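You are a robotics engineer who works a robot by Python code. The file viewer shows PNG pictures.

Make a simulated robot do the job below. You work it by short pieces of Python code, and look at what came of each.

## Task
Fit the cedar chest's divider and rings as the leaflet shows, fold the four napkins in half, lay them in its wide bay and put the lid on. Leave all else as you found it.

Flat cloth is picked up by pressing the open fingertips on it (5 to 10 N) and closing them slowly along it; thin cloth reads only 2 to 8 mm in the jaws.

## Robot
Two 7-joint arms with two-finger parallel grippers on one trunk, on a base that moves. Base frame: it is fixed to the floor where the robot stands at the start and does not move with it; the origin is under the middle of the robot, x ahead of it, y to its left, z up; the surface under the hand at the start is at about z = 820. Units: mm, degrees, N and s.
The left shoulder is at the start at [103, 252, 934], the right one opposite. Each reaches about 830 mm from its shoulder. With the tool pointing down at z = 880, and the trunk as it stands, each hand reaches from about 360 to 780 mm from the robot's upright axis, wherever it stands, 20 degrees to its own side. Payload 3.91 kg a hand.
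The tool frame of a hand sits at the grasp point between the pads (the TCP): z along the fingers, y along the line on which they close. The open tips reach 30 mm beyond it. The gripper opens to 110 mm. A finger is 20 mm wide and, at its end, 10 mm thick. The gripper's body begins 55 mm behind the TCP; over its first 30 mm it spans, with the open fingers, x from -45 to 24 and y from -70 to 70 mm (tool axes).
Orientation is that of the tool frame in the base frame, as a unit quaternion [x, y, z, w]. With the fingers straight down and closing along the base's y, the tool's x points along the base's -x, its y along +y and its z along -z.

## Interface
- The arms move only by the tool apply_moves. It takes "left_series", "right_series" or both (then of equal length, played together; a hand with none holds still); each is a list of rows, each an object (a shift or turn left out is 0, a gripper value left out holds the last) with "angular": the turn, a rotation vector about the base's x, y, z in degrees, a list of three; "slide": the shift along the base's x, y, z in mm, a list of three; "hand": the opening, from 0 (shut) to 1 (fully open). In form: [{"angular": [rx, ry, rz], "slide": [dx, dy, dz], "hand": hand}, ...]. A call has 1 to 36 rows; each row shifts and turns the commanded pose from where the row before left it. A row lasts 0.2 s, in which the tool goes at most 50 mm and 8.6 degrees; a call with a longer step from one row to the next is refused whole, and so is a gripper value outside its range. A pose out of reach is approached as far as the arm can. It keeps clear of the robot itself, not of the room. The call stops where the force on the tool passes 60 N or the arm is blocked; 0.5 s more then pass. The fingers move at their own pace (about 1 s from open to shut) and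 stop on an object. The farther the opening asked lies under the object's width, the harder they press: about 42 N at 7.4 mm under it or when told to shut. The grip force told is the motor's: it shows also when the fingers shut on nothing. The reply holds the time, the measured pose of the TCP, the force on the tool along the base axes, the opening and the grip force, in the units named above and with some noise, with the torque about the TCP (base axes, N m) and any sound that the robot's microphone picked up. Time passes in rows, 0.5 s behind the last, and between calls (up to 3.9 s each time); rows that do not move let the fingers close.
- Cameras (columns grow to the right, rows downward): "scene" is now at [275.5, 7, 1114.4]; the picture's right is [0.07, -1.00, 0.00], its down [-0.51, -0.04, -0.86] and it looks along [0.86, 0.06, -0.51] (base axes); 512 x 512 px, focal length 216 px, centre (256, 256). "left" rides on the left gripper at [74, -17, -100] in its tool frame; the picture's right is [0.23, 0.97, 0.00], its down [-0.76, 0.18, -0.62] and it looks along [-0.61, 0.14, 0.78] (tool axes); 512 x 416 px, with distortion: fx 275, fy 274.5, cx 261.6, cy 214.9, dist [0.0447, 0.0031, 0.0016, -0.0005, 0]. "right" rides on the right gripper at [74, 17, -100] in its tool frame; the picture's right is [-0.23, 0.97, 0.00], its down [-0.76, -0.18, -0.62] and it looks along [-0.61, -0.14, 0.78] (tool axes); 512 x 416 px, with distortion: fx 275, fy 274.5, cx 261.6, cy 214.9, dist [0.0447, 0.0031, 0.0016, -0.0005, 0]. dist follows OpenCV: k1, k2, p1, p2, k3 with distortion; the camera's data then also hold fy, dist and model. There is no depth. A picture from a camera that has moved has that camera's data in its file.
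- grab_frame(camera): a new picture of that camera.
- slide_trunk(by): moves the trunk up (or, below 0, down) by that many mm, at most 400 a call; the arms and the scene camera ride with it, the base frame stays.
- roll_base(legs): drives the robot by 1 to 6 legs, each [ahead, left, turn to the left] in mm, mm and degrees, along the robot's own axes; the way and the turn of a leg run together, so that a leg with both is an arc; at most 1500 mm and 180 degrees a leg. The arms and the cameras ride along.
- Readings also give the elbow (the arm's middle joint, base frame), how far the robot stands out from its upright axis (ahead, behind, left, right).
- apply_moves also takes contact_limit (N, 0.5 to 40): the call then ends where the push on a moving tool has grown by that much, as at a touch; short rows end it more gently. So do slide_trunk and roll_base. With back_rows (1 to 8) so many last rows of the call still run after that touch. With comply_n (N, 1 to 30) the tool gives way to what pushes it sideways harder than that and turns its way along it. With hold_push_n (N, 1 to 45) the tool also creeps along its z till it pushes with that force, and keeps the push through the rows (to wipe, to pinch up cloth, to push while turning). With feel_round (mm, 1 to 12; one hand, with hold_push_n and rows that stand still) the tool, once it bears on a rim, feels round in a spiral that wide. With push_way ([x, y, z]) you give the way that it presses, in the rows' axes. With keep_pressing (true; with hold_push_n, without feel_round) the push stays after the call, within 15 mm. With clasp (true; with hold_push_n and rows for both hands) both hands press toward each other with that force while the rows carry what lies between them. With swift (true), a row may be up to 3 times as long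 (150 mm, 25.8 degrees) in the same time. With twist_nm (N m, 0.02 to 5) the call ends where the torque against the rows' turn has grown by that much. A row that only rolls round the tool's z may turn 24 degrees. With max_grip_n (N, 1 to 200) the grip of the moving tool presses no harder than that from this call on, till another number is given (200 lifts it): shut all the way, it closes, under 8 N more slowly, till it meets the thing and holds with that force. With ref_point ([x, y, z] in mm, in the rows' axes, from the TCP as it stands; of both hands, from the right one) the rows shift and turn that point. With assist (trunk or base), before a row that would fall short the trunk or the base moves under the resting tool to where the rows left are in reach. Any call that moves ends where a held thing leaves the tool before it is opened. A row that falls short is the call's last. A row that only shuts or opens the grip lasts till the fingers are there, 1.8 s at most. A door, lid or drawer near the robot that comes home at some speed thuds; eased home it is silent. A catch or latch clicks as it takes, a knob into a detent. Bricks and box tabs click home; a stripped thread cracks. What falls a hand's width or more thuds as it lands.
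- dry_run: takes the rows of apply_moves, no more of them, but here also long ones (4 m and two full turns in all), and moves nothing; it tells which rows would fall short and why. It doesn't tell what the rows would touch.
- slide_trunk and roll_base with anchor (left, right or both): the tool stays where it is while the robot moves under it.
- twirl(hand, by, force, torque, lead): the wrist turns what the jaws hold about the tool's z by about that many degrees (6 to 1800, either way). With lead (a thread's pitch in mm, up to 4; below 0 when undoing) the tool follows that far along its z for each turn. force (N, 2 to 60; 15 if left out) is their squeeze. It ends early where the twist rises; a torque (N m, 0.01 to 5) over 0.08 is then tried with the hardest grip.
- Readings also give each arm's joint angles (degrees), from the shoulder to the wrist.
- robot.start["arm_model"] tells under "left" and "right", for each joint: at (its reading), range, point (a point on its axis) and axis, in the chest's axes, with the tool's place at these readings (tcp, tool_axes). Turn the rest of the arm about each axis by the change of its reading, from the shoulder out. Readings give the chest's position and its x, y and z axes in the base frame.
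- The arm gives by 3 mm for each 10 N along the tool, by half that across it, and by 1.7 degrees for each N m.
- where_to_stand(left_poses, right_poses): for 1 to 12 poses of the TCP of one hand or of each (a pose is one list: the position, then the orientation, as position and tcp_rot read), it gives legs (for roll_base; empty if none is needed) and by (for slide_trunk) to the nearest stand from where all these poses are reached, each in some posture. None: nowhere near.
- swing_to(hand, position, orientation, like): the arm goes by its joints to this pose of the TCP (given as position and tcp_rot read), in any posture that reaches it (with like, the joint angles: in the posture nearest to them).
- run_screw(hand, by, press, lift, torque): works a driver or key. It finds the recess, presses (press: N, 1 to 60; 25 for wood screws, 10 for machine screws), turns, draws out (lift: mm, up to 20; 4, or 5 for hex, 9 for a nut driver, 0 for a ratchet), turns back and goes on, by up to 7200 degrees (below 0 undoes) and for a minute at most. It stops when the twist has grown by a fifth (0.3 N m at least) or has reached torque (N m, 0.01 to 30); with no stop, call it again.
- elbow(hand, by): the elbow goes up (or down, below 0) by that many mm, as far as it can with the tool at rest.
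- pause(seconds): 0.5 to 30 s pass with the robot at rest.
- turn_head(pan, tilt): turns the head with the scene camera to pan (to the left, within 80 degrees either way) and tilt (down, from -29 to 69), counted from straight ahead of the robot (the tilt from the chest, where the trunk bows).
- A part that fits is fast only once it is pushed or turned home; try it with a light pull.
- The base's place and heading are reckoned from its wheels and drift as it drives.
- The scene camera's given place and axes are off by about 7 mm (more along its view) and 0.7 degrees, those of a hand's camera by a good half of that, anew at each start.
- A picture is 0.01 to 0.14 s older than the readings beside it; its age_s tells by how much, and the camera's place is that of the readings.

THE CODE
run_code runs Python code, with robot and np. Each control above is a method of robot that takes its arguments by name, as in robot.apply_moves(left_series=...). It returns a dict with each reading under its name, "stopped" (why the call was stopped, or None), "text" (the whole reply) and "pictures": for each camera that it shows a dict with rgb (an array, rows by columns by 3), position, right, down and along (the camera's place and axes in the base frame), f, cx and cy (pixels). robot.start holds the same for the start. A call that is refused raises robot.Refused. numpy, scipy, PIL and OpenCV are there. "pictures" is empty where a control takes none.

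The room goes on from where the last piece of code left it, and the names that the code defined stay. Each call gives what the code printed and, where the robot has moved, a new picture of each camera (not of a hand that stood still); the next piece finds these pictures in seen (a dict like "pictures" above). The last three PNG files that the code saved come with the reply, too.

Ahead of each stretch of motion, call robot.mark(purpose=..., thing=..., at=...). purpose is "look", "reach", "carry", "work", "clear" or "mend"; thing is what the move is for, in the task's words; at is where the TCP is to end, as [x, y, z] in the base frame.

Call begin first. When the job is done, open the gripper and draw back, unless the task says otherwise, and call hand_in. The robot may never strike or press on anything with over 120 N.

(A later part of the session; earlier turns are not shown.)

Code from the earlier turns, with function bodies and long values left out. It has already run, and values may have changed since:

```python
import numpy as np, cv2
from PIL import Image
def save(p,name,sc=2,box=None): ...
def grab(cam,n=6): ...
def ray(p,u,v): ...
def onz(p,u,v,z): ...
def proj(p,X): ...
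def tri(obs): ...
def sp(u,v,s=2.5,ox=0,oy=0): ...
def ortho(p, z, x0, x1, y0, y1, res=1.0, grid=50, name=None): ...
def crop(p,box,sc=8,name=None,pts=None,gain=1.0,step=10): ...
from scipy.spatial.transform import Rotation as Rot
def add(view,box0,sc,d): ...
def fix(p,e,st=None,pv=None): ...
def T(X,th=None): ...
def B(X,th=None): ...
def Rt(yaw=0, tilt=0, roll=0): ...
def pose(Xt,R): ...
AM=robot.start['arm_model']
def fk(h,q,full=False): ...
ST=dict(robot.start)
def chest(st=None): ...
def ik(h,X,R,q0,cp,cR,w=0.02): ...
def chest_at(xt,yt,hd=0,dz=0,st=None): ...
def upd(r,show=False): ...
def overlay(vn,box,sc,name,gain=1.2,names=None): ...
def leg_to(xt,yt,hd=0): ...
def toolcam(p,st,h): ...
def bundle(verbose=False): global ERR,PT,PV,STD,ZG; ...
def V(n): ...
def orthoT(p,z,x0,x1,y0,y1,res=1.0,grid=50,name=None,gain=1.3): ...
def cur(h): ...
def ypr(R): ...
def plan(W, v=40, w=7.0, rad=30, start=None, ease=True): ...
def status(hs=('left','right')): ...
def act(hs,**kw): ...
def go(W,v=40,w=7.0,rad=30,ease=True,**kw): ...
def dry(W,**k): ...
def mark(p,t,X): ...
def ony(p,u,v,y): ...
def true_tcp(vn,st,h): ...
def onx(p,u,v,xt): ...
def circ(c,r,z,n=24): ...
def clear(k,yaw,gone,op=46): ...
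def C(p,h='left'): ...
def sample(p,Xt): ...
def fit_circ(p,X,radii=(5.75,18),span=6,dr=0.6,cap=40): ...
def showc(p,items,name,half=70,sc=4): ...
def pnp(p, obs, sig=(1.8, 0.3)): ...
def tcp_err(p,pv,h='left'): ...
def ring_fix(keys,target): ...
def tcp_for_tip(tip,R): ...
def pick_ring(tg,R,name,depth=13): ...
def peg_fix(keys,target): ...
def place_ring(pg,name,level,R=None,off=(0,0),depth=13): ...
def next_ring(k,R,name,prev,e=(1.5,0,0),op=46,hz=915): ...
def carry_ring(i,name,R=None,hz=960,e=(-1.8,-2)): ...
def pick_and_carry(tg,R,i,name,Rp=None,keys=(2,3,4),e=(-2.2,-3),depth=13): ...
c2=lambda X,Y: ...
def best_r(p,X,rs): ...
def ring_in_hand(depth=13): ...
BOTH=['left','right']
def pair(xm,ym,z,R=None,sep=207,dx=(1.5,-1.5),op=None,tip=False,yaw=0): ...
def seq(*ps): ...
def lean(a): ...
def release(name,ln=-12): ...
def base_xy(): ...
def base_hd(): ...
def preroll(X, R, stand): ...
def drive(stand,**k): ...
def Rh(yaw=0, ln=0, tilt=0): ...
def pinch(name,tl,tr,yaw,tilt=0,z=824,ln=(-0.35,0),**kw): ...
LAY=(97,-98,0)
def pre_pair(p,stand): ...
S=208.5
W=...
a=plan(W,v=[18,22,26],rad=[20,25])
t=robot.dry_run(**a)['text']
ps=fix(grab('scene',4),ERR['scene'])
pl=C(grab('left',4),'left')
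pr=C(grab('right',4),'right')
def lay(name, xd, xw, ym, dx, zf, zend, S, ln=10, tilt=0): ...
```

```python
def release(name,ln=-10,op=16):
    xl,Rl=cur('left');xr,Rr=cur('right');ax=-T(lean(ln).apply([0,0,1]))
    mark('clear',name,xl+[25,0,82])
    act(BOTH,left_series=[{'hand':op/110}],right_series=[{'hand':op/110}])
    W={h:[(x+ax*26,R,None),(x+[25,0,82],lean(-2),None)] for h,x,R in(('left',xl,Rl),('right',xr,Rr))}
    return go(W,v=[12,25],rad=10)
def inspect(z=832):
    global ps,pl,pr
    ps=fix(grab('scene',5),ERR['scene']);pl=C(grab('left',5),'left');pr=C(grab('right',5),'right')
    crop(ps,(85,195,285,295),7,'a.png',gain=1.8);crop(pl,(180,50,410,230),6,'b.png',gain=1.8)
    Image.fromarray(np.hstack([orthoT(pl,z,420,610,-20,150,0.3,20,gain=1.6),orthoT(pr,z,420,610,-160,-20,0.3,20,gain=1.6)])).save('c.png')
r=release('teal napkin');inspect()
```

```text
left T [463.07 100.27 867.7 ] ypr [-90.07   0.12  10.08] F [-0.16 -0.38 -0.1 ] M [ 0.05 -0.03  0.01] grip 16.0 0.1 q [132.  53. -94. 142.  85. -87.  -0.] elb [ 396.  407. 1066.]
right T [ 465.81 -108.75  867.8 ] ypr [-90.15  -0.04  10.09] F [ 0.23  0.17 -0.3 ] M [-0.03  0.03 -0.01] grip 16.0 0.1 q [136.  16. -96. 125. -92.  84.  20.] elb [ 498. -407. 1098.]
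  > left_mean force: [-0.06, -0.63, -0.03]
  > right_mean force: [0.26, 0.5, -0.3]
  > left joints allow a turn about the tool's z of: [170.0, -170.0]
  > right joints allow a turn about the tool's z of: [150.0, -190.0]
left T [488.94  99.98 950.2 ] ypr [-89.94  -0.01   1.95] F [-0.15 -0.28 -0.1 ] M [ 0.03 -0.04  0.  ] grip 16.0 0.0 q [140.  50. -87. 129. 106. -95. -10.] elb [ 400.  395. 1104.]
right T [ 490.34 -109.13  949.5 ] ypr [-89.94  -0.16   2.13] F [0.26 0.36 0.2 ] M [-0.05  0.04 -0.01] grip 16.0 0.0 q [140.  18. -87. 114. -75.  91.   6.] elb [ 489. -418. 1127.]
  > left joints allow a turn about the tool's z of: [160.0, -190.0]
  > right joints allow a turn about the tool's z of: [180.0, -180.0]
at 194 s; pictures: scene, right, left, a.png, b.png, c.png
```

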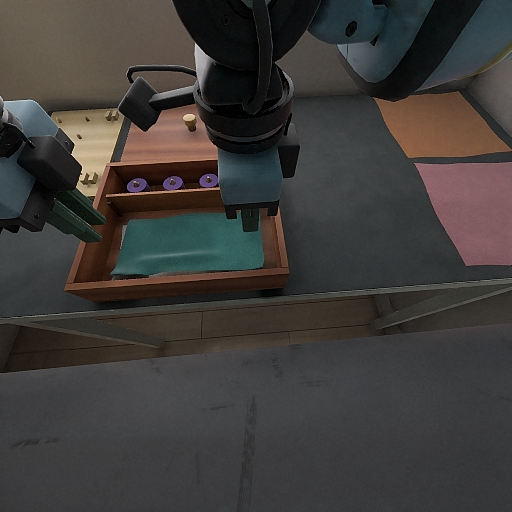

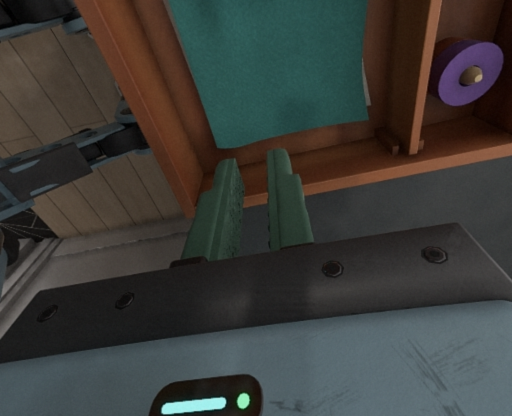

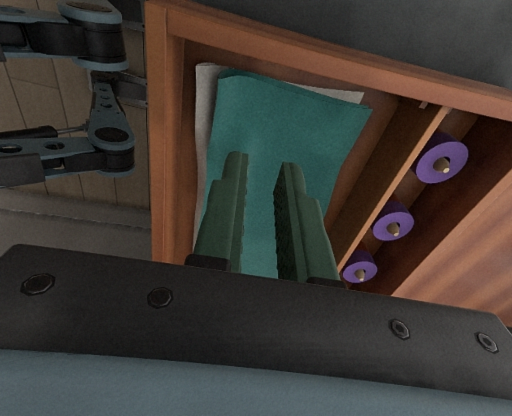

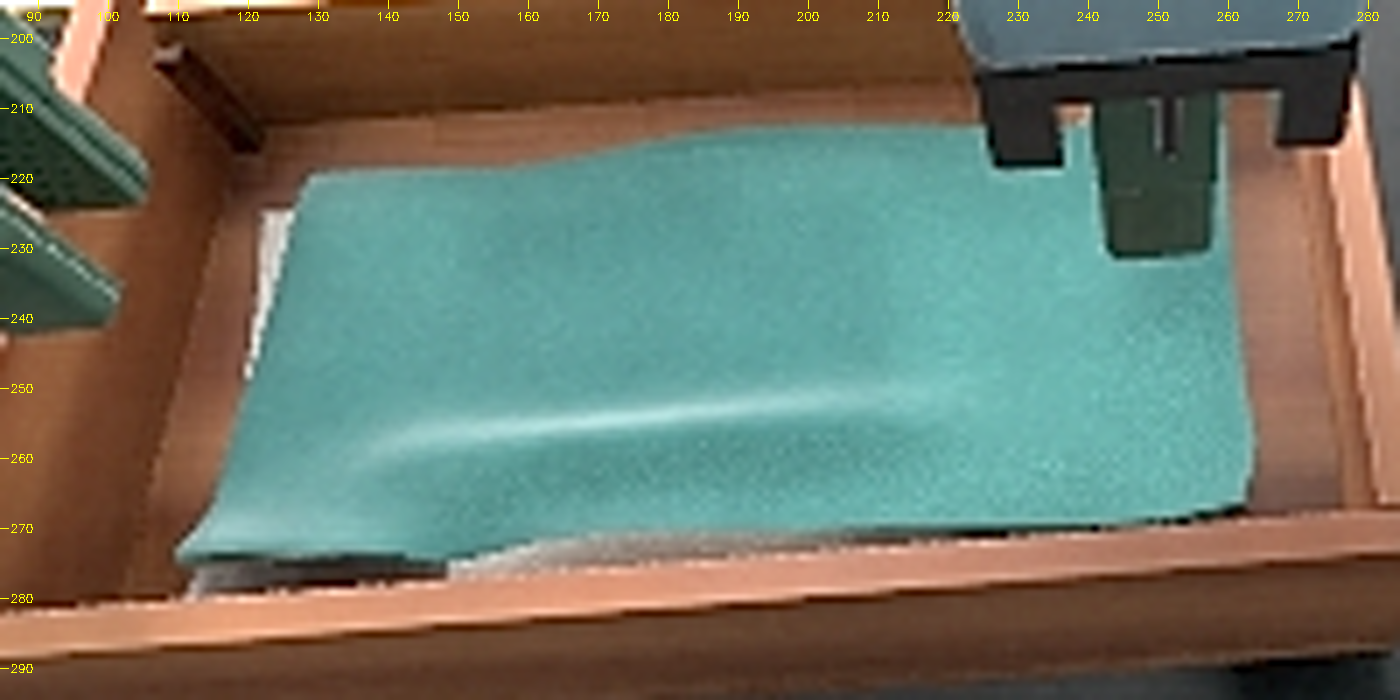

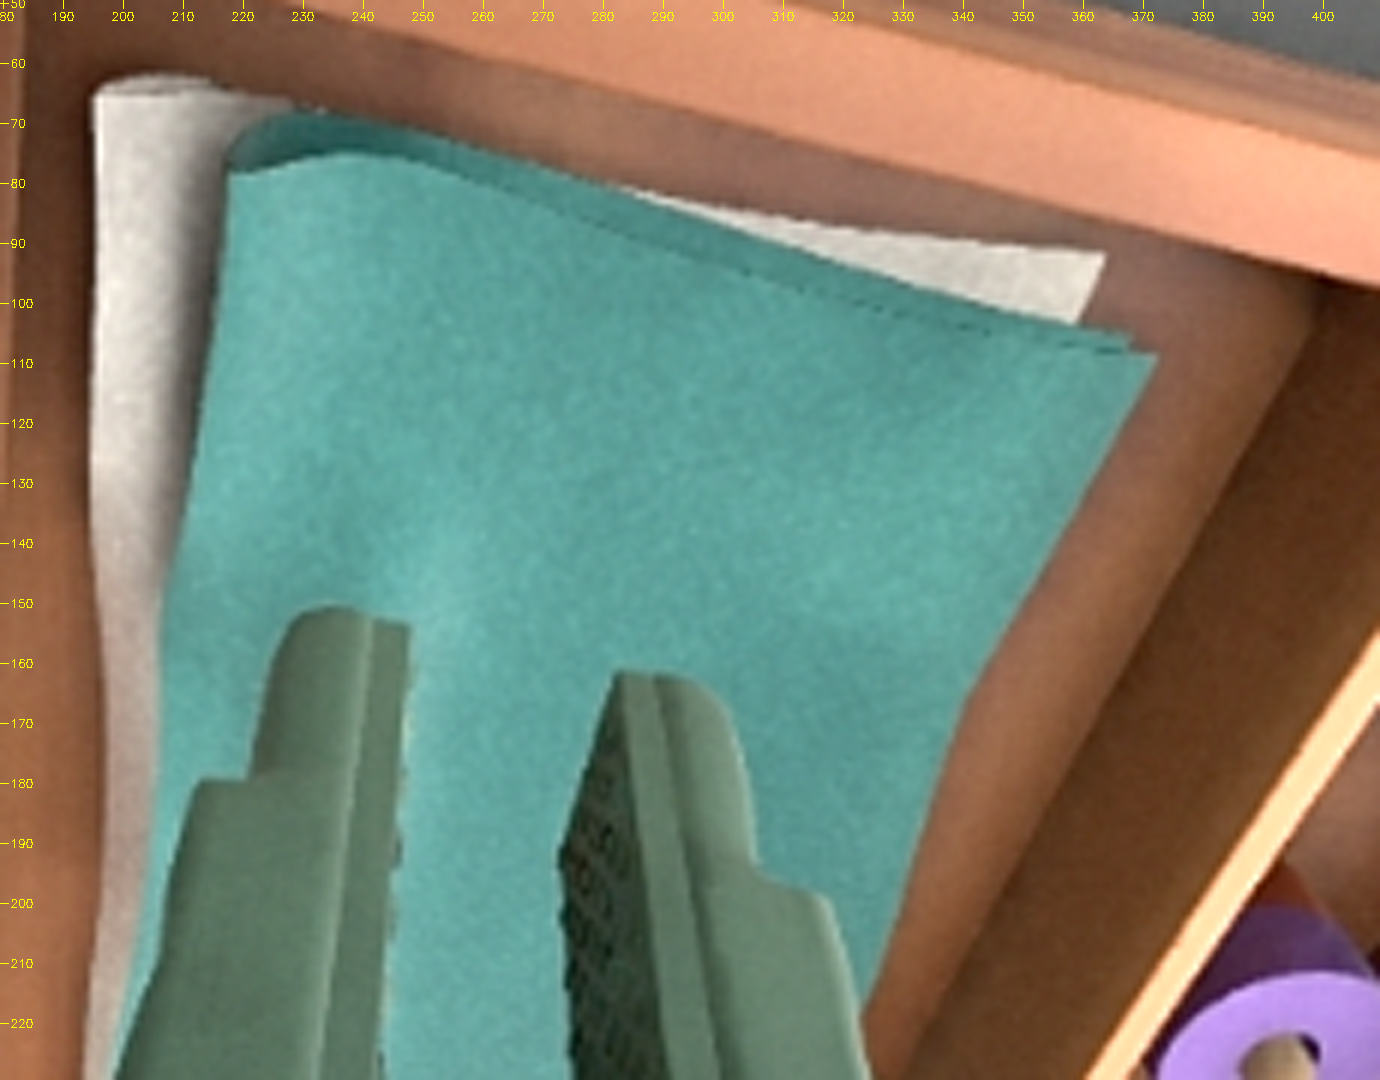

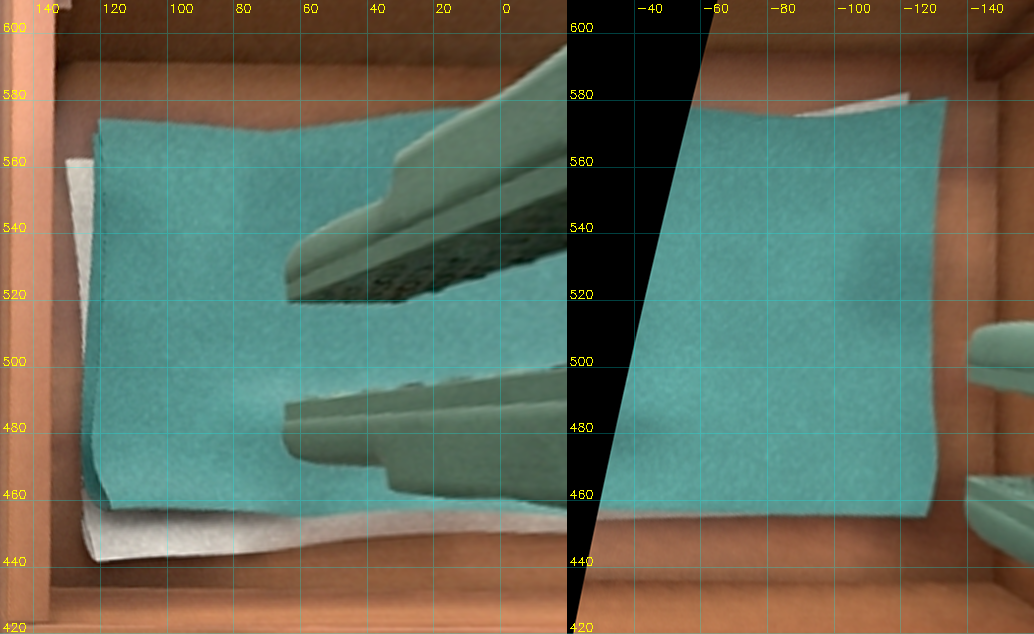

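```python
def ik3(h,X,R,j3,q0,cp,cR):
    Pc=cR.T@(np.array(X)-cp);Rc=cR.T@R.as_matrix();q=np.array(q0,float);q[2]=j3;fr=[0,1,3,4,5,6]
    for it in range(80):
        P,A,pts,ax=fk(h,q,True);e=np.r_[Pc-P,200*Rot.from_matrix(Rc@A.T).as_rotvec()];n=np.linalg.norm(e)
        if n<0.3:break
        J=np.vstack([np.cross(ax,P-pts).T,200*ax.T])[:,fr]
        if n>60:e*=60/n
        q[fr]+=np.degrees(J.T@np.linalg.solve(J@J.T+100*np.eye(6),e));q[3]=max(q[3],8)
    rg=np.array(AM[h]['range']);J=np.array([T(p) for p in cp+pts@cR.T])
    return q,n,float(np.min(np.minimum(q-rg[:,0],rg[:,1]-q))),J
def wallgap(J):
    el,wr=J[3],J[5];pts=[(J[1],62),(el,66),(el+(wr-el)*0.35,68),(el+(wr-el)*0.7,62),(wr,58)]
    return [round(p[1]-r+775) for p,r in pts]
def test(stand,tl,tr,yaw,tiltl,tiltr,j3=(-93,-93)):
    c=chest_at(*stand);o=[]
    for h,t,ti,j in(('left',tl,tiltl,j3[0]),('right',tr,tiltr,j3[1])):
        R=Rh(yaw,0,ti);q,n,m,J=ik3(h,B(tcp_for_tip(t,R)),R,j,[136,10,-93,70,100,-90,-20] if h=='left' else [136,30,-93,80,-80,95,-40],*c)
        o.append(f"{h[0]} q{q.round()} e{n:.0f} m{m:.0f} elb{J[3].round()}"+(f" gap{wallgap(J)}" if h=='right' else ''))
    print(stand,' | '.join(o))
print('pink')
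for st_ in[(90,-200,-20),(90,-200,-30),(60,-170,-30),(90,-150,-30),(90,-130,-38),(120,-120,-40),(30,-250,-10),(0,-300,0)]:
    test(st_,(560,-499,822),(551,-708,822),-2.6,0,10)
print('orange')
for st_ in[(238,-275,-15),(260,-260,-15),(260,-300,-10),(280,-240,-20),(250,-330,-5),(250,-350,0)]:
    test(st_,(834,-502,822),(835,-708,822),0,12,12)
```

```text
pink
(90, -200, -20) l q[126. -11. -93.  58.  94. -88.  -4.] e0 m12 elb[ 524. -192. 1049.] | r q[126.  44. -93.  85. -97.  93. -67.] e0 m22 elb[ 255. -751. 1045.] gap[247, -42, -16, 19, 47]
(90, -200, -30) l q[127.   6. -93.  75.  93. -88.   7.] e0 m27 elb[ 580. -191. 1050.] | r q[126.  25. -93.  70. -97.  92. -73.] e0 m23 elb[ 248. -718. 1045.] gap[253, -9, 6, 29, 47]
(60, -170, -30) l q[126.  -1. -93.  59.  94. -89.  -3.] e0 m22 elb[ 530. -192. 1048.] | r q[125.  19. -93.  54. -97.  90. -83.] e0 m25 elb[ 244. -664. 1043.] gap[283, 45, 41, 45, 47]
(90, -150, -30) l q[126.  -5. -93.  58.  94. -89.   0.] e0 m18 elb[ 545. -191. 1048.] | r q[126.  26. -93.  62. -97.  90. -81.] e0 m25 elb[ 244. -671. 1044.] gap[303, 38, 36, 43, 47]
(90, -130, -38) l q[126.   5. -93.  66.  93. -88.   6.] e0 m27 elb[ 575. -191. 1048.] | r q[125.   8. -93.  39. -97.  88. -95.] e0 m27 elb[ 252. -599. 1041.] gap[333, 110, 83, 64, 47]
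(120, -120, -40) l q[126.   6. -93.  70.  93. -88.  12.] e0 m27 elb[ 606. -194. 1049.] | r q[125.  12. -93.  46. -97.  89. -93.] e0 m26 elb[ 250. -611. 1042.] gap[346, 98, 76, 61, 47]
(30, -250, -10) l q[126. -23. -93.  36.  94. -89. -24.] e0 m0 elb[ 421. -223. 1044.] | r q[126.  49. -93.  86. -97.  94. -61.] e0 m21 elb[ 265. -783. 1044.] gap[200, -74, -36, 9, 47]
(0, -300, 0) l q[125. -38. -93.  14.  94. -89. -43.] e76 m-15 elb[ 299. -306. 1037.] | r q[126.  58. -93.  93. -97.  95. -53.] e0 m20 elb[ 283. -820. 1043.] gap[160, -111, -61, -2, 47]
orange
(238, -275, -15) l q[125.  -2. -93.  52.  98. -77. -22.] e0 m21 elb[ 695. -181. 1043.] | r q[125.  23. -93.  55. -99.  92. -73.] e0 m23 elb[ 532. -723. 1042.] gap[172, -14, 5, 32, 55]
(260, -260, -15) l q[125.  -3. -93.  55.  97. -77. -18.] e0 m20 elb[ 715. -172. 1044.] | r q[125.  29. -93.  63. -99.  93. -71.] e0 m22 elb[ 535. -735. 1043.] gap[187, -26, -3, 29, 55]
(260, -300, -10) l q[126.  -4. -93.  57.  97. -77. -20.] e0 m19 elb[ 704. -176. 1044.] | r q[126.  36. -93.  74. -99.  94. -62.] e0 m21 elb[ 551. -782. 1044.] gap[150, -73, -33, 15, 55]
(280, -240, -20) l q[126.   4. -93.  64.  95. -76.  -9.] e0 m27 elb[ 756. -158. 1045.] | r q[125.  24. -93.  60. -99.  92. -74.] e0 m23 elb[ 531. -716. 1043.] gap[207, -7, 10, 35, 55]
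(250, -330, -5) l q[125.  -8. -93.  51.  99. -78. -26.] e0 m15 elb[ 674. -192. 1044.] | r q[126.  41. -93.  80. -98.  95. -57.] e0 m20 elb[ 563. -808. 1044.] gap[124, -99, -50, 7, 55]
(250, -350, 0) l q[125. -14. -93.  46. 100. -78. -31.] e0 m9 elb[ 652. -207. 1043.] | r q[126.  48. -93.  87. -98.  96. -52.] e0 m19 elb[ 577. -831. 1043.] gap[110, -122, -65, 0, 55]
at 194 s; pictures: none, as the robot has not moved
```

```python
for st_ in[(238,-250,-20),(238,-235,-20),(245,-225,-22),(250,-215,-22),(250,-240,-18),(230,-250,-17),(260,-200,-25),(250,-225,-18)]:
    test(st_,(834,-502,822),(835,-708,822),0,12,12)
print('higher elbow');test((238,-250,-20),(834,-502,822),(835,-708,822),0,12,12,j3=(-93,-120));test((238,-250,-20),(834,-502,950),(835,-708,950),0,12,12)
SP=(98,-135,-38)
for z in(822,920,1010): test(SP,(560,-499,z),(551,-708,z),-2.6,0,10)
def hp(t,R,op=None): return (tcp_for_tip(t,R),R,op)
def pr_(w,stand): return (*preroll(w[0],w[1],stand),w[2])
RL,RR=Rh(-2.6,-0.35,0),Rh(-2.6,0,10)
Wt={'left':[pr_(hp((560,-499,z),RL),SP) for z in(920,822,950)],'right':[pr_(hp((551,-708,z),RR),SP) for z in(920,822,950)]}
print([w[0] for w in Wt['left']],[w[0] for w in Wt['right']],ypr(Wt['right'][0][1]))
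print(robot.dry_run(**plan(Wt,v=45,w=8,rad=0))['text'])
```

```text
(238, -250, -20) l q[125.   3. -93.  55.  97. -77. -18.] e0 m26 elb[ 713. -172. 1044.] | r q[125.  12. -93.  39. -99.  91. -83.] e0 m24 elb[ 526. -669. 1041.] gap[197, 40, 40, 49, 55]
(238, -235, -20) l q[125.  -1. -93.  50.  97. -77. -20.] e0 m22 elb[ 704. -176. 1043.] | r q[125.  12. -93.  37. -99.  90. -86.] e0 m25 elb[ 526. -654. 1040.] gap[212, 55, 50, 53, 55]
(245, -225, -22) l q[125.   2. -93.  53.  96. -77. -17.] e0 m25 elb[ 719. -170. 1043.] | r q[125.   9. -93.  32. -99.  89. -89.] e0 m26 elb[ 527. -638. 1040.] gap[223, 71, 61, 58, 55]
(250, -215, -22) l q[125.  -0. -93.  51.  97. -77. -17.] e0 m23 elb[ 719. -170. 1043.] | r q[125.  11. -93.  34. -99.  89. -89.] e0 m26 elb[ 527. -637. 1040.] gap[233, 72, 61, 58, 55]
(250, -240, -18) l q[125.  -3. -93.  51.  97. -77. -19.] e0 m20 elb[ 709. -174. 1043.] | r q[125.  21. -93.  50. -99.  91. -79.] e0 m24 elb[ 528. -693. 1042.] gap[207, 16, 25, 42, 55]
(230, -250, -17) l q[125.  -5. -93.  44.  98. -78. -24.] e0 m18 elb[ 683. -187. 1042.] | r q[125.  17. -93.  43. -99.  91. -81.] e0 m24 elb[ 527. -680. 1041.] gap[197, 29, 33, 45, 55]
(260, -200, -25) l q[125.   3. -93.  56.  96. -77. -12.] e0 m26 elb[ 741. -162. 1044.] | r q[125.   5. -93.  25. -99.  88. -95.] e0 m23 elb[ 532. -604. 1039.] gap[249, 105, 82, 68, 55]
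(250, -225, -18) l q[125.  -6. -93.  45.  97. -78. -21.] e0 m17 elb[ 699. -179. 1042.] | r q[125.  21. -93.  48. -99.  91. -81.] e0 m24 elb[ 527. -680. 1042.] gap[222, 29, 33, 46, 55]
higher elbow
(238, -250, -20) l q[125.   3. -93.  55.  97. -77. -18.] e0 m26 elb[ 713. -172. 1044.] | r q[ 133.   10. -120.   39.  -74.   81.  -84.] e0 m27 elb[ 529. -659. 1076.] gap[197, 50, 47, 52, 55]
(238, -250, -20) l q[138.  -0. -93.  48. 107. -86. -21.] e0 m23 elb[ 696. -184. 1118.] | r q[136.   7. -93.  27. -95. 100. -91.] e0 m15 elb[ 533. -637. 1107.] gap[197, 72, 61, 58, 55]
(98, -135, -38) l q[126.   6. -93.  69.  93. -88.   8.] e0 m27 elb[ 586. -192. 1049.] | r q[125.  11. -93.  45. -97.  89. -92.] e0 m26 elb[ 249. -617. 1042.] gap[328, 92, 72, 59, 47]
(98, -135, -38) l q[137.   5. -93.  65. 103. -94.   6.] e0 m21 elb[ 575. -192. 1112.] | r q[134.   8. -93.  40. -92.  96. -95.] e0 m19 elb[ 254. -603. 1095.] gap[328, 106, 80, 63, 47]
(98, -135, -38) l q[ 146.    1.  -93.   55.  110. -101.    1.] e0 m14 elb[ 549. -198. 1162.] | r q[ 142.   -5.  -93.   11.  -92.  103. -112.] e1 m9 elb[ 291. -533. 1135.] gap[328, 176, 126, 85, 48]
[array([678.19, -88.75, 950.  ]), array([678.19, -88.75, 852.  ]), array([678.19, -88.75, 980.  ])] [array([ 798.74, -253.29,  949.54]), array([ 798.74, -253.29,  851.54]), array([ 798.74, -253.29,  979.54])] [-53.96  10.     0.  ]
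every row is in reach
at 194 s; pictures: scene
```

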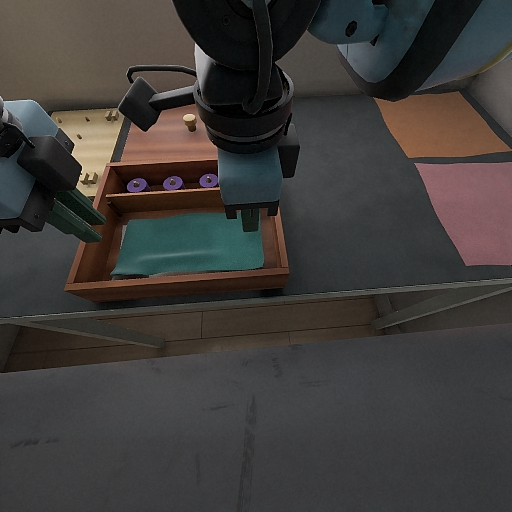

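```python
W={'left':[pr_(hp((560,-476,920),RL,40),SP)],'right':[pr_(hp((551,-684,920),RR,40),SP)]}
mark('reach','pink napkin',[560,-476,950])
go(W,v=40,w=8)
r=drive(SP)
pl=C(grab('left',3),'left');pr=C(grab('right',3),'right');ps=fix(grab('scene',3),ERR['scene'])
Image.fromarray(np.hstack([orthoT(pl,821,400,720,-660,-430,0.4,20),orthoT(pr,821,400,720,-800,-580,0.4,20)])).save('a.png')
orthoT(ps,818,390,1000,-800,-150,0.6,50,'b.png');
```

```text
left T [664.31 -70.87 950.2 ] ypr [-54.04  -0.13   0.32] F [-0.44 -0.23  0.  ] M [ 0.03 -0.07  0.  ] grip 40.0 0.2 q [137.  10. -92.  72. 102. -94.   9.] elb [ 498.  187. 1111.]
right T [ 784.57 -233.03  949.2 ] ypr [-53.54   9.94  -0.63] F [-0.33  0.46  0.5 ] M [-0.05 -0.03  0.  ] grip 40.0 0.1 q [135.   9. -94.  45. -90.  97. -91.] elb [ 504. -363. 1098.]
  > left joints allow a turn about the tool's z of: [180.0, -170.0]
  > right joints allow a turn about the tool's z of: [260.0, -80.0]
left T [ 569.72 -463.39  949.2 ] ypr [-91.16  -0.13   0.5 ] F [-0.56 -0.32 -0.1 ] M [ 0.04 -0.07  0.  ] grip 40.0 0.0 q [137.  10. -92.  73. 102. -94.   9.] elb [ 593. -156. 1111.]
right T [ 568.87 -666.18  948.8 ] ypr [-90.77   9.99  -0.3 ] F [-0.05 -0.3   0.  ] M [ 0.02 -0.    0.  ] grip 40.0 0.0 q [135.   9. -94.  45. -91.  96. -91.] elb [ 266. -600. 1098.]
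base [ 103.02 -136.4 ] -36.56 [740.0, 320.0, 340.0, 340.0]
at 199 s; pictures: scene, right, left, a.png, b.png
```

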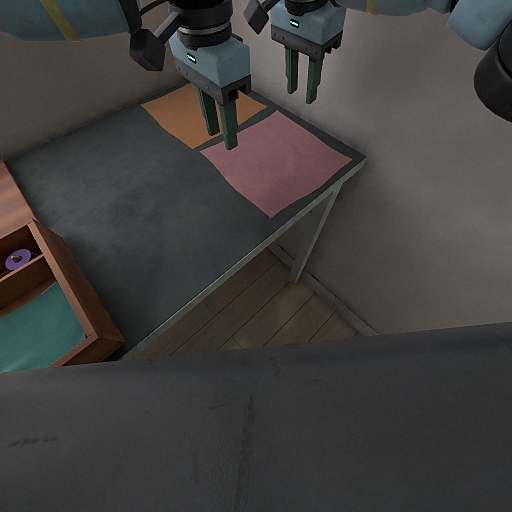

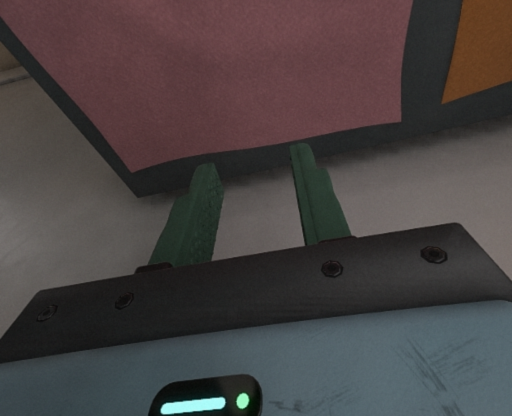

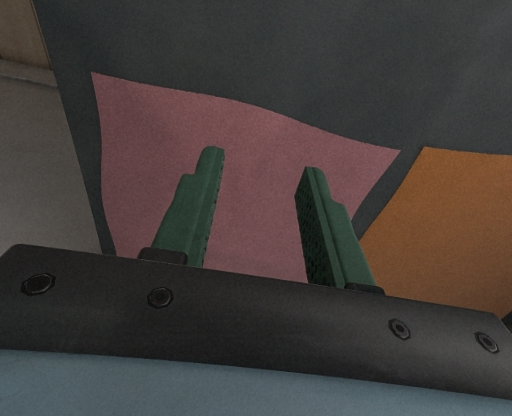

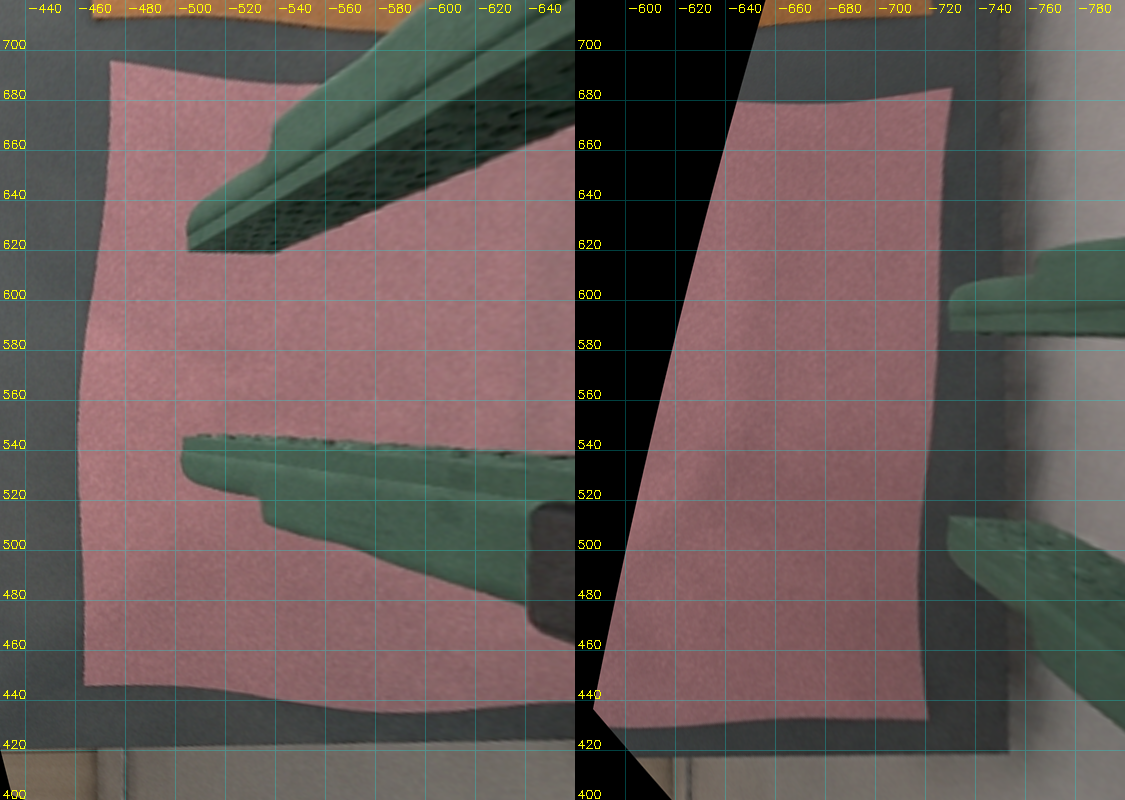

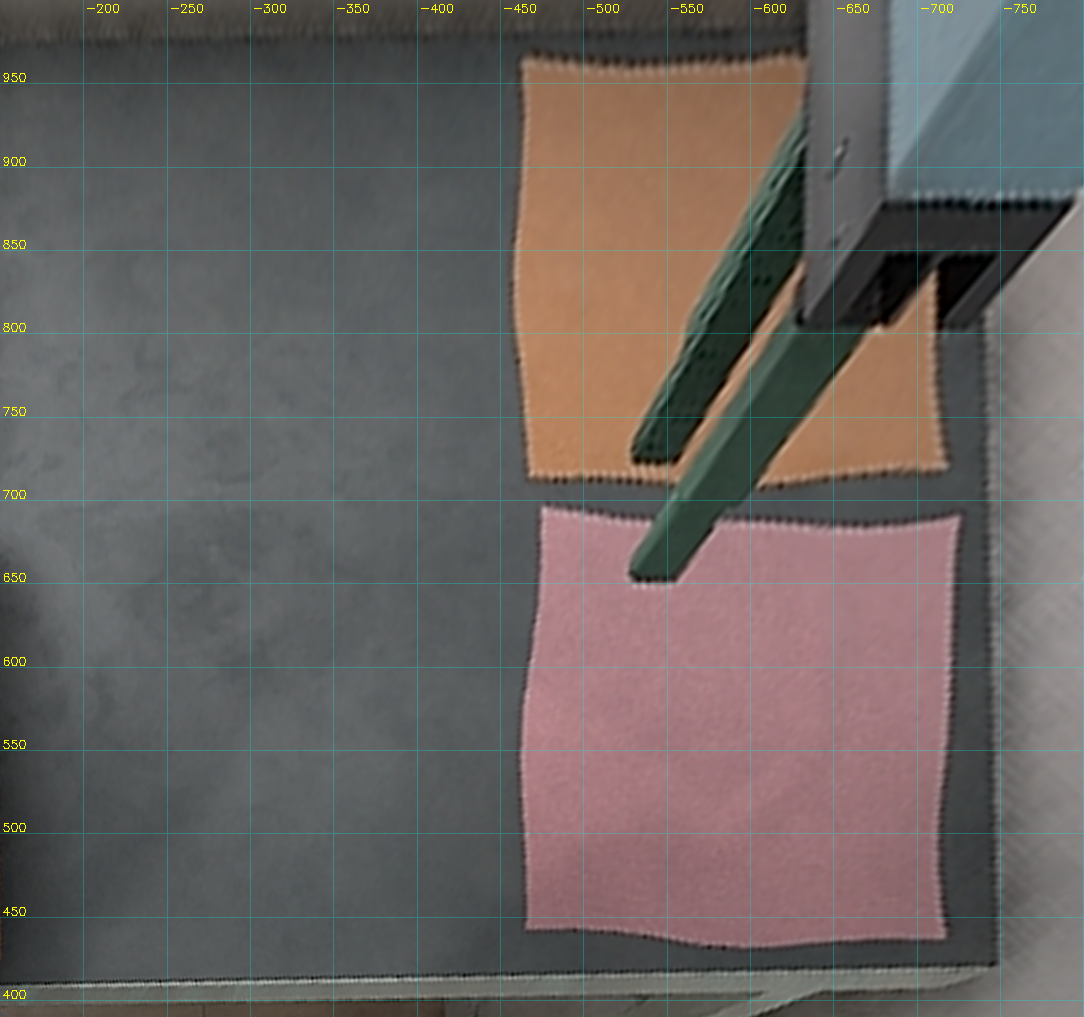

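```python
def pinch(name,tl,tr,yaw,tilt=(0,0),z=824.5,ln=(-0.35,0),**kw):
    Rl,Rr=Rh(yaw,ln[0],tilt[0]),Rh(yaw,ln[1],tilt[1]);dz=10*np.sin(np.radians(tilt))
    Xl,Xr=tcp_for_tip([*tl,z+dz[0]],Rl),tcp_for_tip([*tr,z+dz[1]],Rr)
    W={'left':[(Xl+[0,0,25],Rl,None),(Xl,Rl,None)],'right':[(Xr+[0,0,25],Rr,None),(Xr,Rr,None)]};a=plan(W,v=[25,14],rad=12)
    t=robot.dry_run(**a)['text'];assert 'every row' in t,t
    mark('reach',name,Xl);act(BOTH,**a)
    act(BOTH,left_series=[{}]*5,right_series=[{}]*5,hold_push_n=7,push_way=[0,0,-1])
    if min(ST[h+'_wrist_force'][2] for h in BOTH)<4: print('no touch');return
    mark('work',name,Xl);cl=[{'hand':w/110} for w in(35,30,25,20,15,10,5,0)]+[{}]
    return act(BOTH,left_series=cl,right_series=cl,hold_push_n=7,push_way=[0,0,-1])
r=pinch('pink napkin',(570,-487.5),(556.5,-700),-2.5,tilt=(0,9))
pl=C(grab('left',2),'left');pr=C(grab('right',2),'right')
Image.fromarray(np.hstack([orthoT(pl,821.5,410,710,-600,-430,0.45,20),orthoT(pr,821.5,410,710,-770,-600,0.45,20)])).save('a.png')
```

```text
left T [ 569.72 -485.45  854.7 ] ypr [-92.54   0.03   0.49] F [-0.44 -0.23  0.1 ] M [ 0.03 -0.07  0.  ] grip 40.0 0.0 q [129.   6. -96.  69.  96. -87.   7.] elb [ 588. -178. 1060.]
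right T [ 557.8 -693.7  856.1] ypr [-92.52   8.77   0.  ] F [0.33 0.15 0.1 ] M [-0.02  0.04 -0.01] grip 40.0 0.0 q [127.  13. -96.  48. -93.  88. -90.] elb [ 253. -623. 1050.]
  > left joints allow a turn about the tool's z of: [170.0, -170.0]
  > right joints allow a turn about the tool's z of: [260.0, -80.0]
left T [ 569.72 -485.45  851.7 ] ypr [-92.54   0.12   0.72] F [-0.36  0.26  8.3 ] M [ 0.08 -0.11  0.01] grip 40.0 0.1 q [128.   6. -96.  69.  96. -86.   7.] elb [ 588. -178. 1058.]
right T [ 557.49 -693.75  854.5 ] ypr [-92.53   8.86   0.08] F [ 1.09 -0.78  6.5 ] M [-0.03  0.1  -0.01] grip 40.0 0.0 q [127.  13. -96.  48. -93.  88. -90.] elb [ 253. -622. 1049.]
  > left_mean force: [-0.28, -0.1, 5.32]
  > right_mean force: [0.69, -0.3, 5.34]
  > left joints allow a turn about the tool's z of: [170.0, -170.0]
  > right joints allow a turn about the tool's z of: [260.0, -80.0]
left T [ 570.17 -485.83  851.7 ] ypr [-92.7   -0.14   0.49] F [0.91 0.67 7.1 ] M [ 0.08 -0.12 -0.02] grip 2.0 42.1 q [128.   6. -96.  68.  96. -87.   6.] elb [ 587. -180. 1057.]
right T [ 557.07 -693.18  854.5 ] ypr [-92.44   9.27   0.13] F [-0.27 -0.46  8.9 ] M [-0.05  0.1  -0.01] grip 2.0 41.9 q [127.  13. -96.  48. -94.  88. -89.] elb [ 253. -622. 1049.]
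  > left_mean force: [1.19, 0.2, 7.01]
  > right_mean force: [-1.03, 0.17, 6.95]
  > left joints allow a turn about the tool's z of: [170.0, -170.0]
  > right joints allow a turn about the tool's z of: [260.0, -80.0]
at 206 s; pictures: scene, right, left, a.png
```

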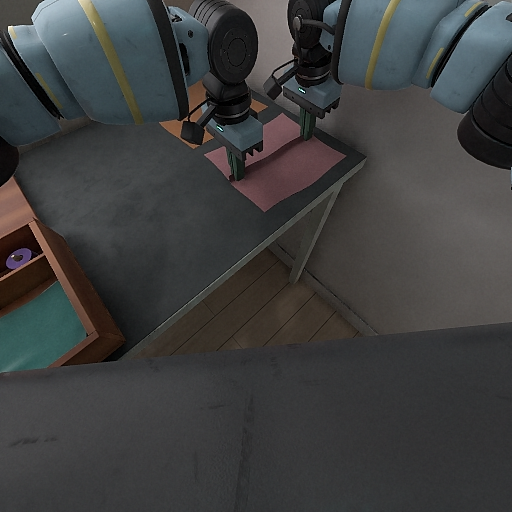

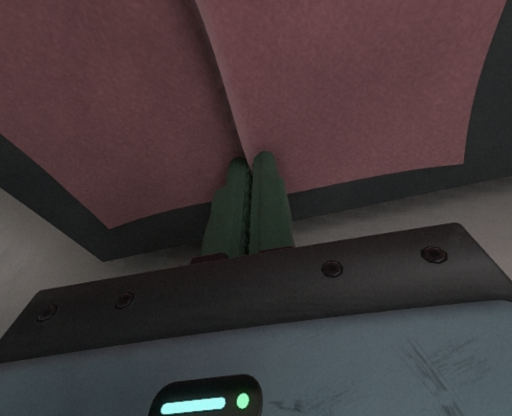

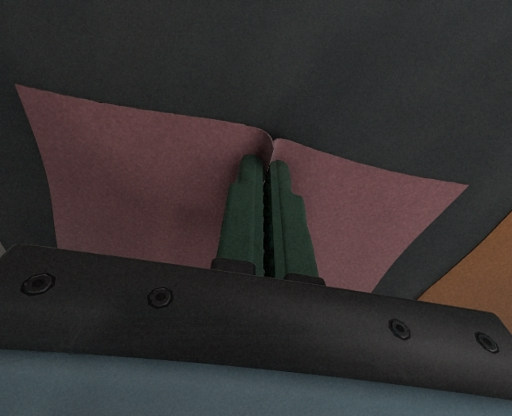

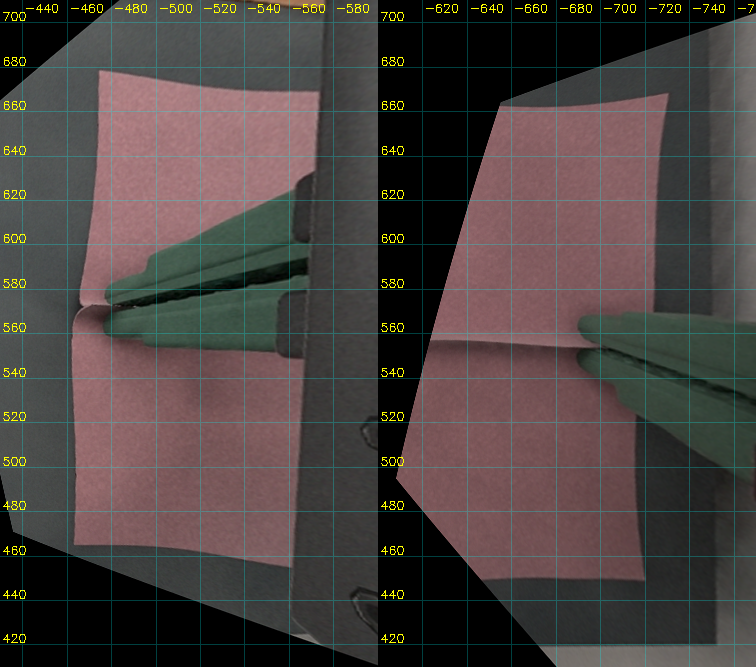

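```python
def pairt(xm,ym,z,yaw=0,ln=0,tilt=(0,0),sep=208,dx=(0,0),op=None):
    # by fingertips
    u=np.array([-np.sin(np.radians(yaw)),np.cos(np.radians(yaw)),0]);f=np.array([u[1],-u[0],0]);c=np.array([xm,ym,z],float);out={}
    for h,s,d,t in(('left',1,dx[0],tilt[0]),('right',-1,dx[1],tilt[1])):
        R=Rh(yaw,ln,t);out[h]=(tcp_for_tip(c+s*u*sep/2+f*d+[0,0,10*np.sin(np.radians(t))],R),R,op)
    return out
S=211.0;TI=(0,9)
W=seq(pairt(563.5,-584,940,-2.5,0,TI,S,(2,-2)),pairt(565,-520,1012,-10,0,TI,S,(1.5,-1.5)),pre_pair(pairt(575,-4,1012,0,0,TI,S,(0,0)),LAY))
a=plan(W,v=[18,22,26],w=5,rad=[20,25]);t=robot.dry_run(**a)['text'];print(t);assert 'every row' in t
c=chest();q=ST['right_joint angles'];x,R=cur('right')
for row in a['right_series']:
    x=x+T(row['slide']);R=Rot.from_rotvec(row['angular'],degrees=True)*R;q,n,m,J=ik3('right',B(x),R,-92,q,*c);print(min(wallgap(J)),end=' ')
mark('work','pink napkin',W['left'][-1][0]);act(BOTH,**a)
assert min(ST[h+'_grip_width'] for h in BOTH)>1
mark('carry','pink napkin',[575,102,1042]);r=drive(LAY)
ps=fix(grab('scene',4),ERR['scene']);pl=C(grab('left',4),'left');pr=C(grab('right',4),'right')
Image.fromarray(np.hstack([orthoT(pl,880,400,700,-40,180,0.4,20),orthoT(pr,880,400,700,-190,-20,0.4,20)])).save('a.png')
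crop(ps,(40,90,300,300),5,'b.png',gain=1.8);
```

```text
every row is in reach
55 56 57 59 60 61 64 75 89 103 111 115 113 112 113 116 120 126 133 136 left T [ 605.88 -260.03 1038.2 ] ypr [-126.19    0.2    -0.12] F [-0.57 -0.42  0.1 ] M [ 0.   -0.05  0.03] grip 2.0 42.4 q [ 146.   43.  -85.  103.  111. -105.  -25.] elb [ 636.   33. 1137.]
right T [ 483.11 -425.6  1038.7 ] ypr [-126.67    8.89   -0.14] F [0.72 0.7  0.4 ] M [-0.03  0.03  0.03] grip 2.0 41.9 q [149.   7. -89.  82. -68. 106. -14.] elb [ 251. -577. 1177.]
  > left joints allow a turn about the tool's z of: [150.0, -200.0]
  > right joints allow a turn about the tool's z of: [150.0, -160.0]
left T [ 577.12   93.72 1038.2 ] ypr [-90.67   0.24  -0.1 ] F [-0.05 -0.3  -0.1 ] M [ 0.03 -0.   -0.03] grip 2.0 42.2 q [ 146.   42.  -85.  103.  111. -105.  -25.] elb [ 431.  350. 1137.]
right T [ 574.5  -112.03 1038.4 ] ypr [-91.13   8.77  -0.11] F [-0.07  0.82  0.3 ] M [-0.06 -0.02 -0.03] grip 2.0 42.3 q [149.   7. -89.  82. -68. 106. -14.] elb [ 474. -370. 1176.]
base [ 94.82 -98.78] -0.86 [530.0, 320.0, 520.0, 320.0]
at 213 s; pictures: scene, right, left, a.png, b.png
```

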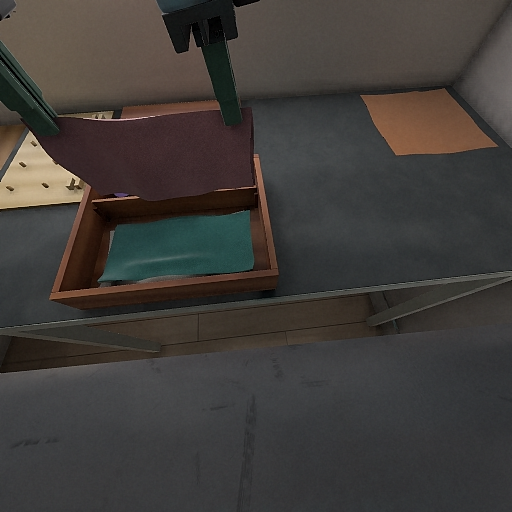

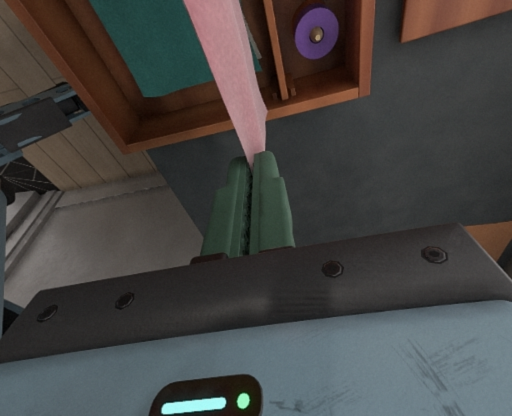

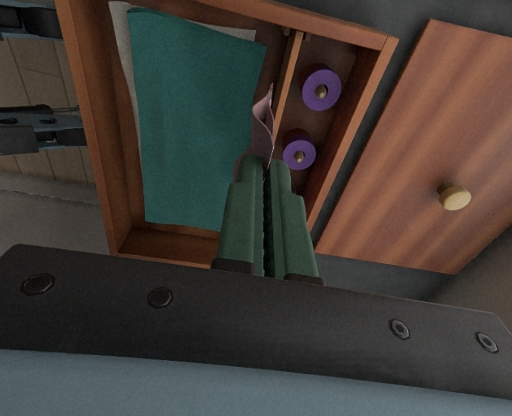

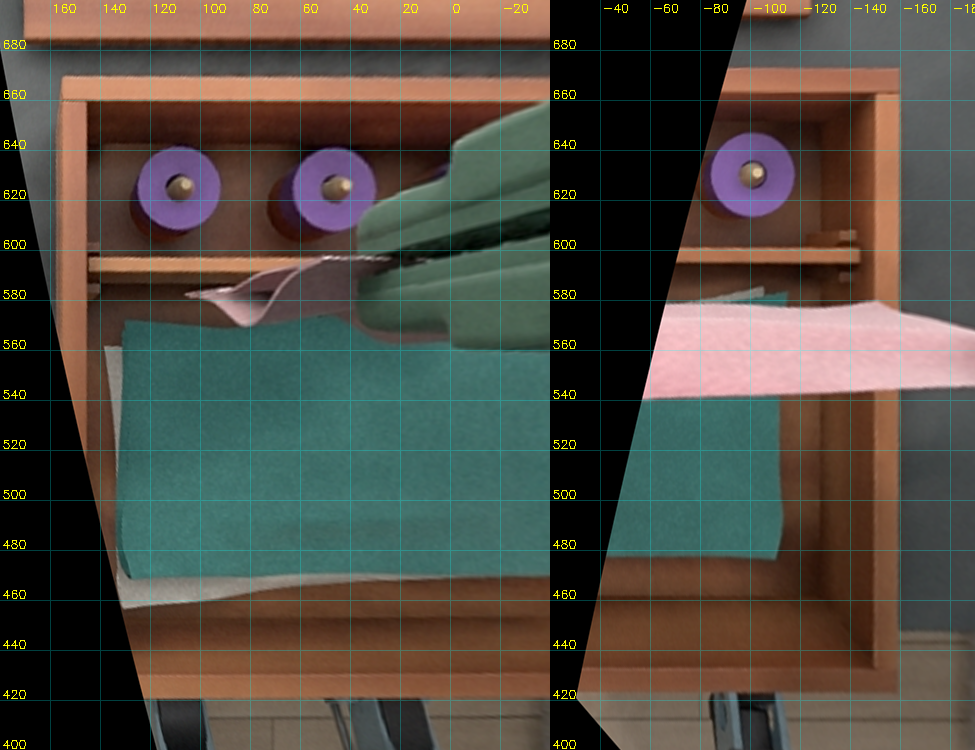

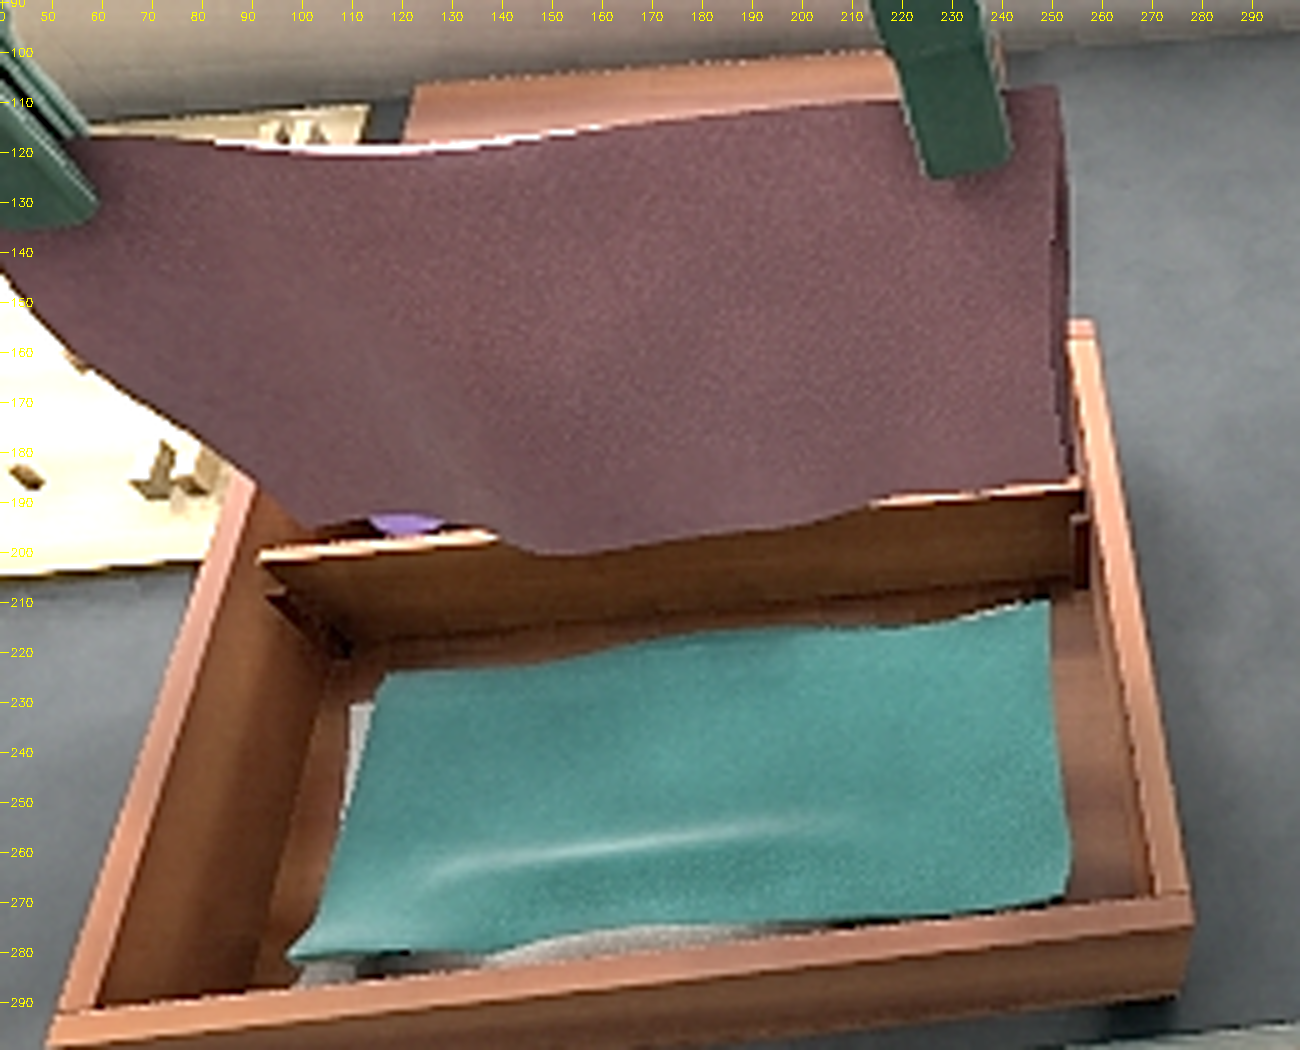

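```python
def lay(name,xd,xw,ym,yaw,zf,zend,S,ln=10,tilt=(0,0),dx=(0,0)):
    k=dict(sep=S,dx=dx,tilt=tilt,yaw=yaw)
    W=seq(pairt(xd-21,ym,zf+50,**k),pairt(xd-1,ym,zf+4,**k),pairt(xd-26,ym,zf-14,ln=-2,**k),pairt(xw+37,ym,zend,ln=-ln,**k))
    a=plan(W,v=[14,12,11,13],rad=[12,5,12]);t=robot.dry_run(**a)['text'];assert 'every row' in t,t
    mark('carry',name,W['left'][-1][0]);return act(BOTH,**a)
r=lay('pink napkin',593.4,431.5,-1,0.6,938,843,212,tilt=TI,dx=(-0.7,0.7))
```

```text
Traceback (most recent call last):
  File "code89", line 7, in <module>
    r=lay('pink napkin',593.4,431.5,-1,0.6,938,843,212,tilt=TI,dx=(-0.7,0.7))
  File "code89", line 5, in lay
    a=plan(W,v=[14,12,11,13],rad=[12,5,12]);t=robot.dry_run(**a)['text'];assert 'every row' in t,t
                                                                                ^^^^^^^^^^^^^^^^
AssertionError: left hand would fall short: row 20 (row 20: joint 4 at its end (1 is at the shoulder); short by 4.0 mm and 0.0 degrees; the last pose is in reach with the trunk moved by 50.0 mm; with assist the robot looks for a place from which the rows are in reach)
at 213 s; pictures: scene
```

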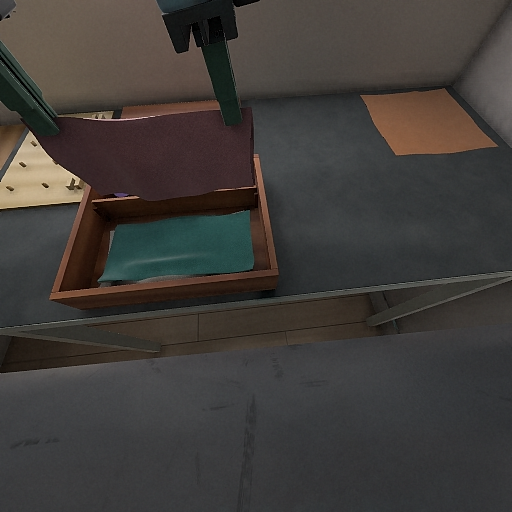

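```python
r=lay('pink napkin',593.4,431.5,-1,0.6,938,843,212,ln=7.5,tilt=TI,dx=(-0.7,0.7))
```

```text
left T [462.78 104.87 872.8 ] ypr [-89.43   0.04   7.4 ] F [-0.08 -1.81  0.1 ] M [ 0.02 -0.   -0.02] grip 2.0 42.6 q [132.  57. -93. 143.  89. -88.  -2.] elb [ 393.  410. 1065.]
right T [ 467.07 -102.57  874.  ] ypr [-90.71   8.84   7.36] F [0.18 1.79 0.1 ] M [ 0.    0.02 -0.02] grip 2.0 42.0 q [139.   7. -98. 116. -83.  88.  16.] elb [ 495. -372. 1120.]
  > left joints allow a turn about the tool's z of: [170.0, -170.0]
  > right joints allow a turn about the tool's z of: [160.0, -180.0]
at 217 s; pictures: scene, right, left
```

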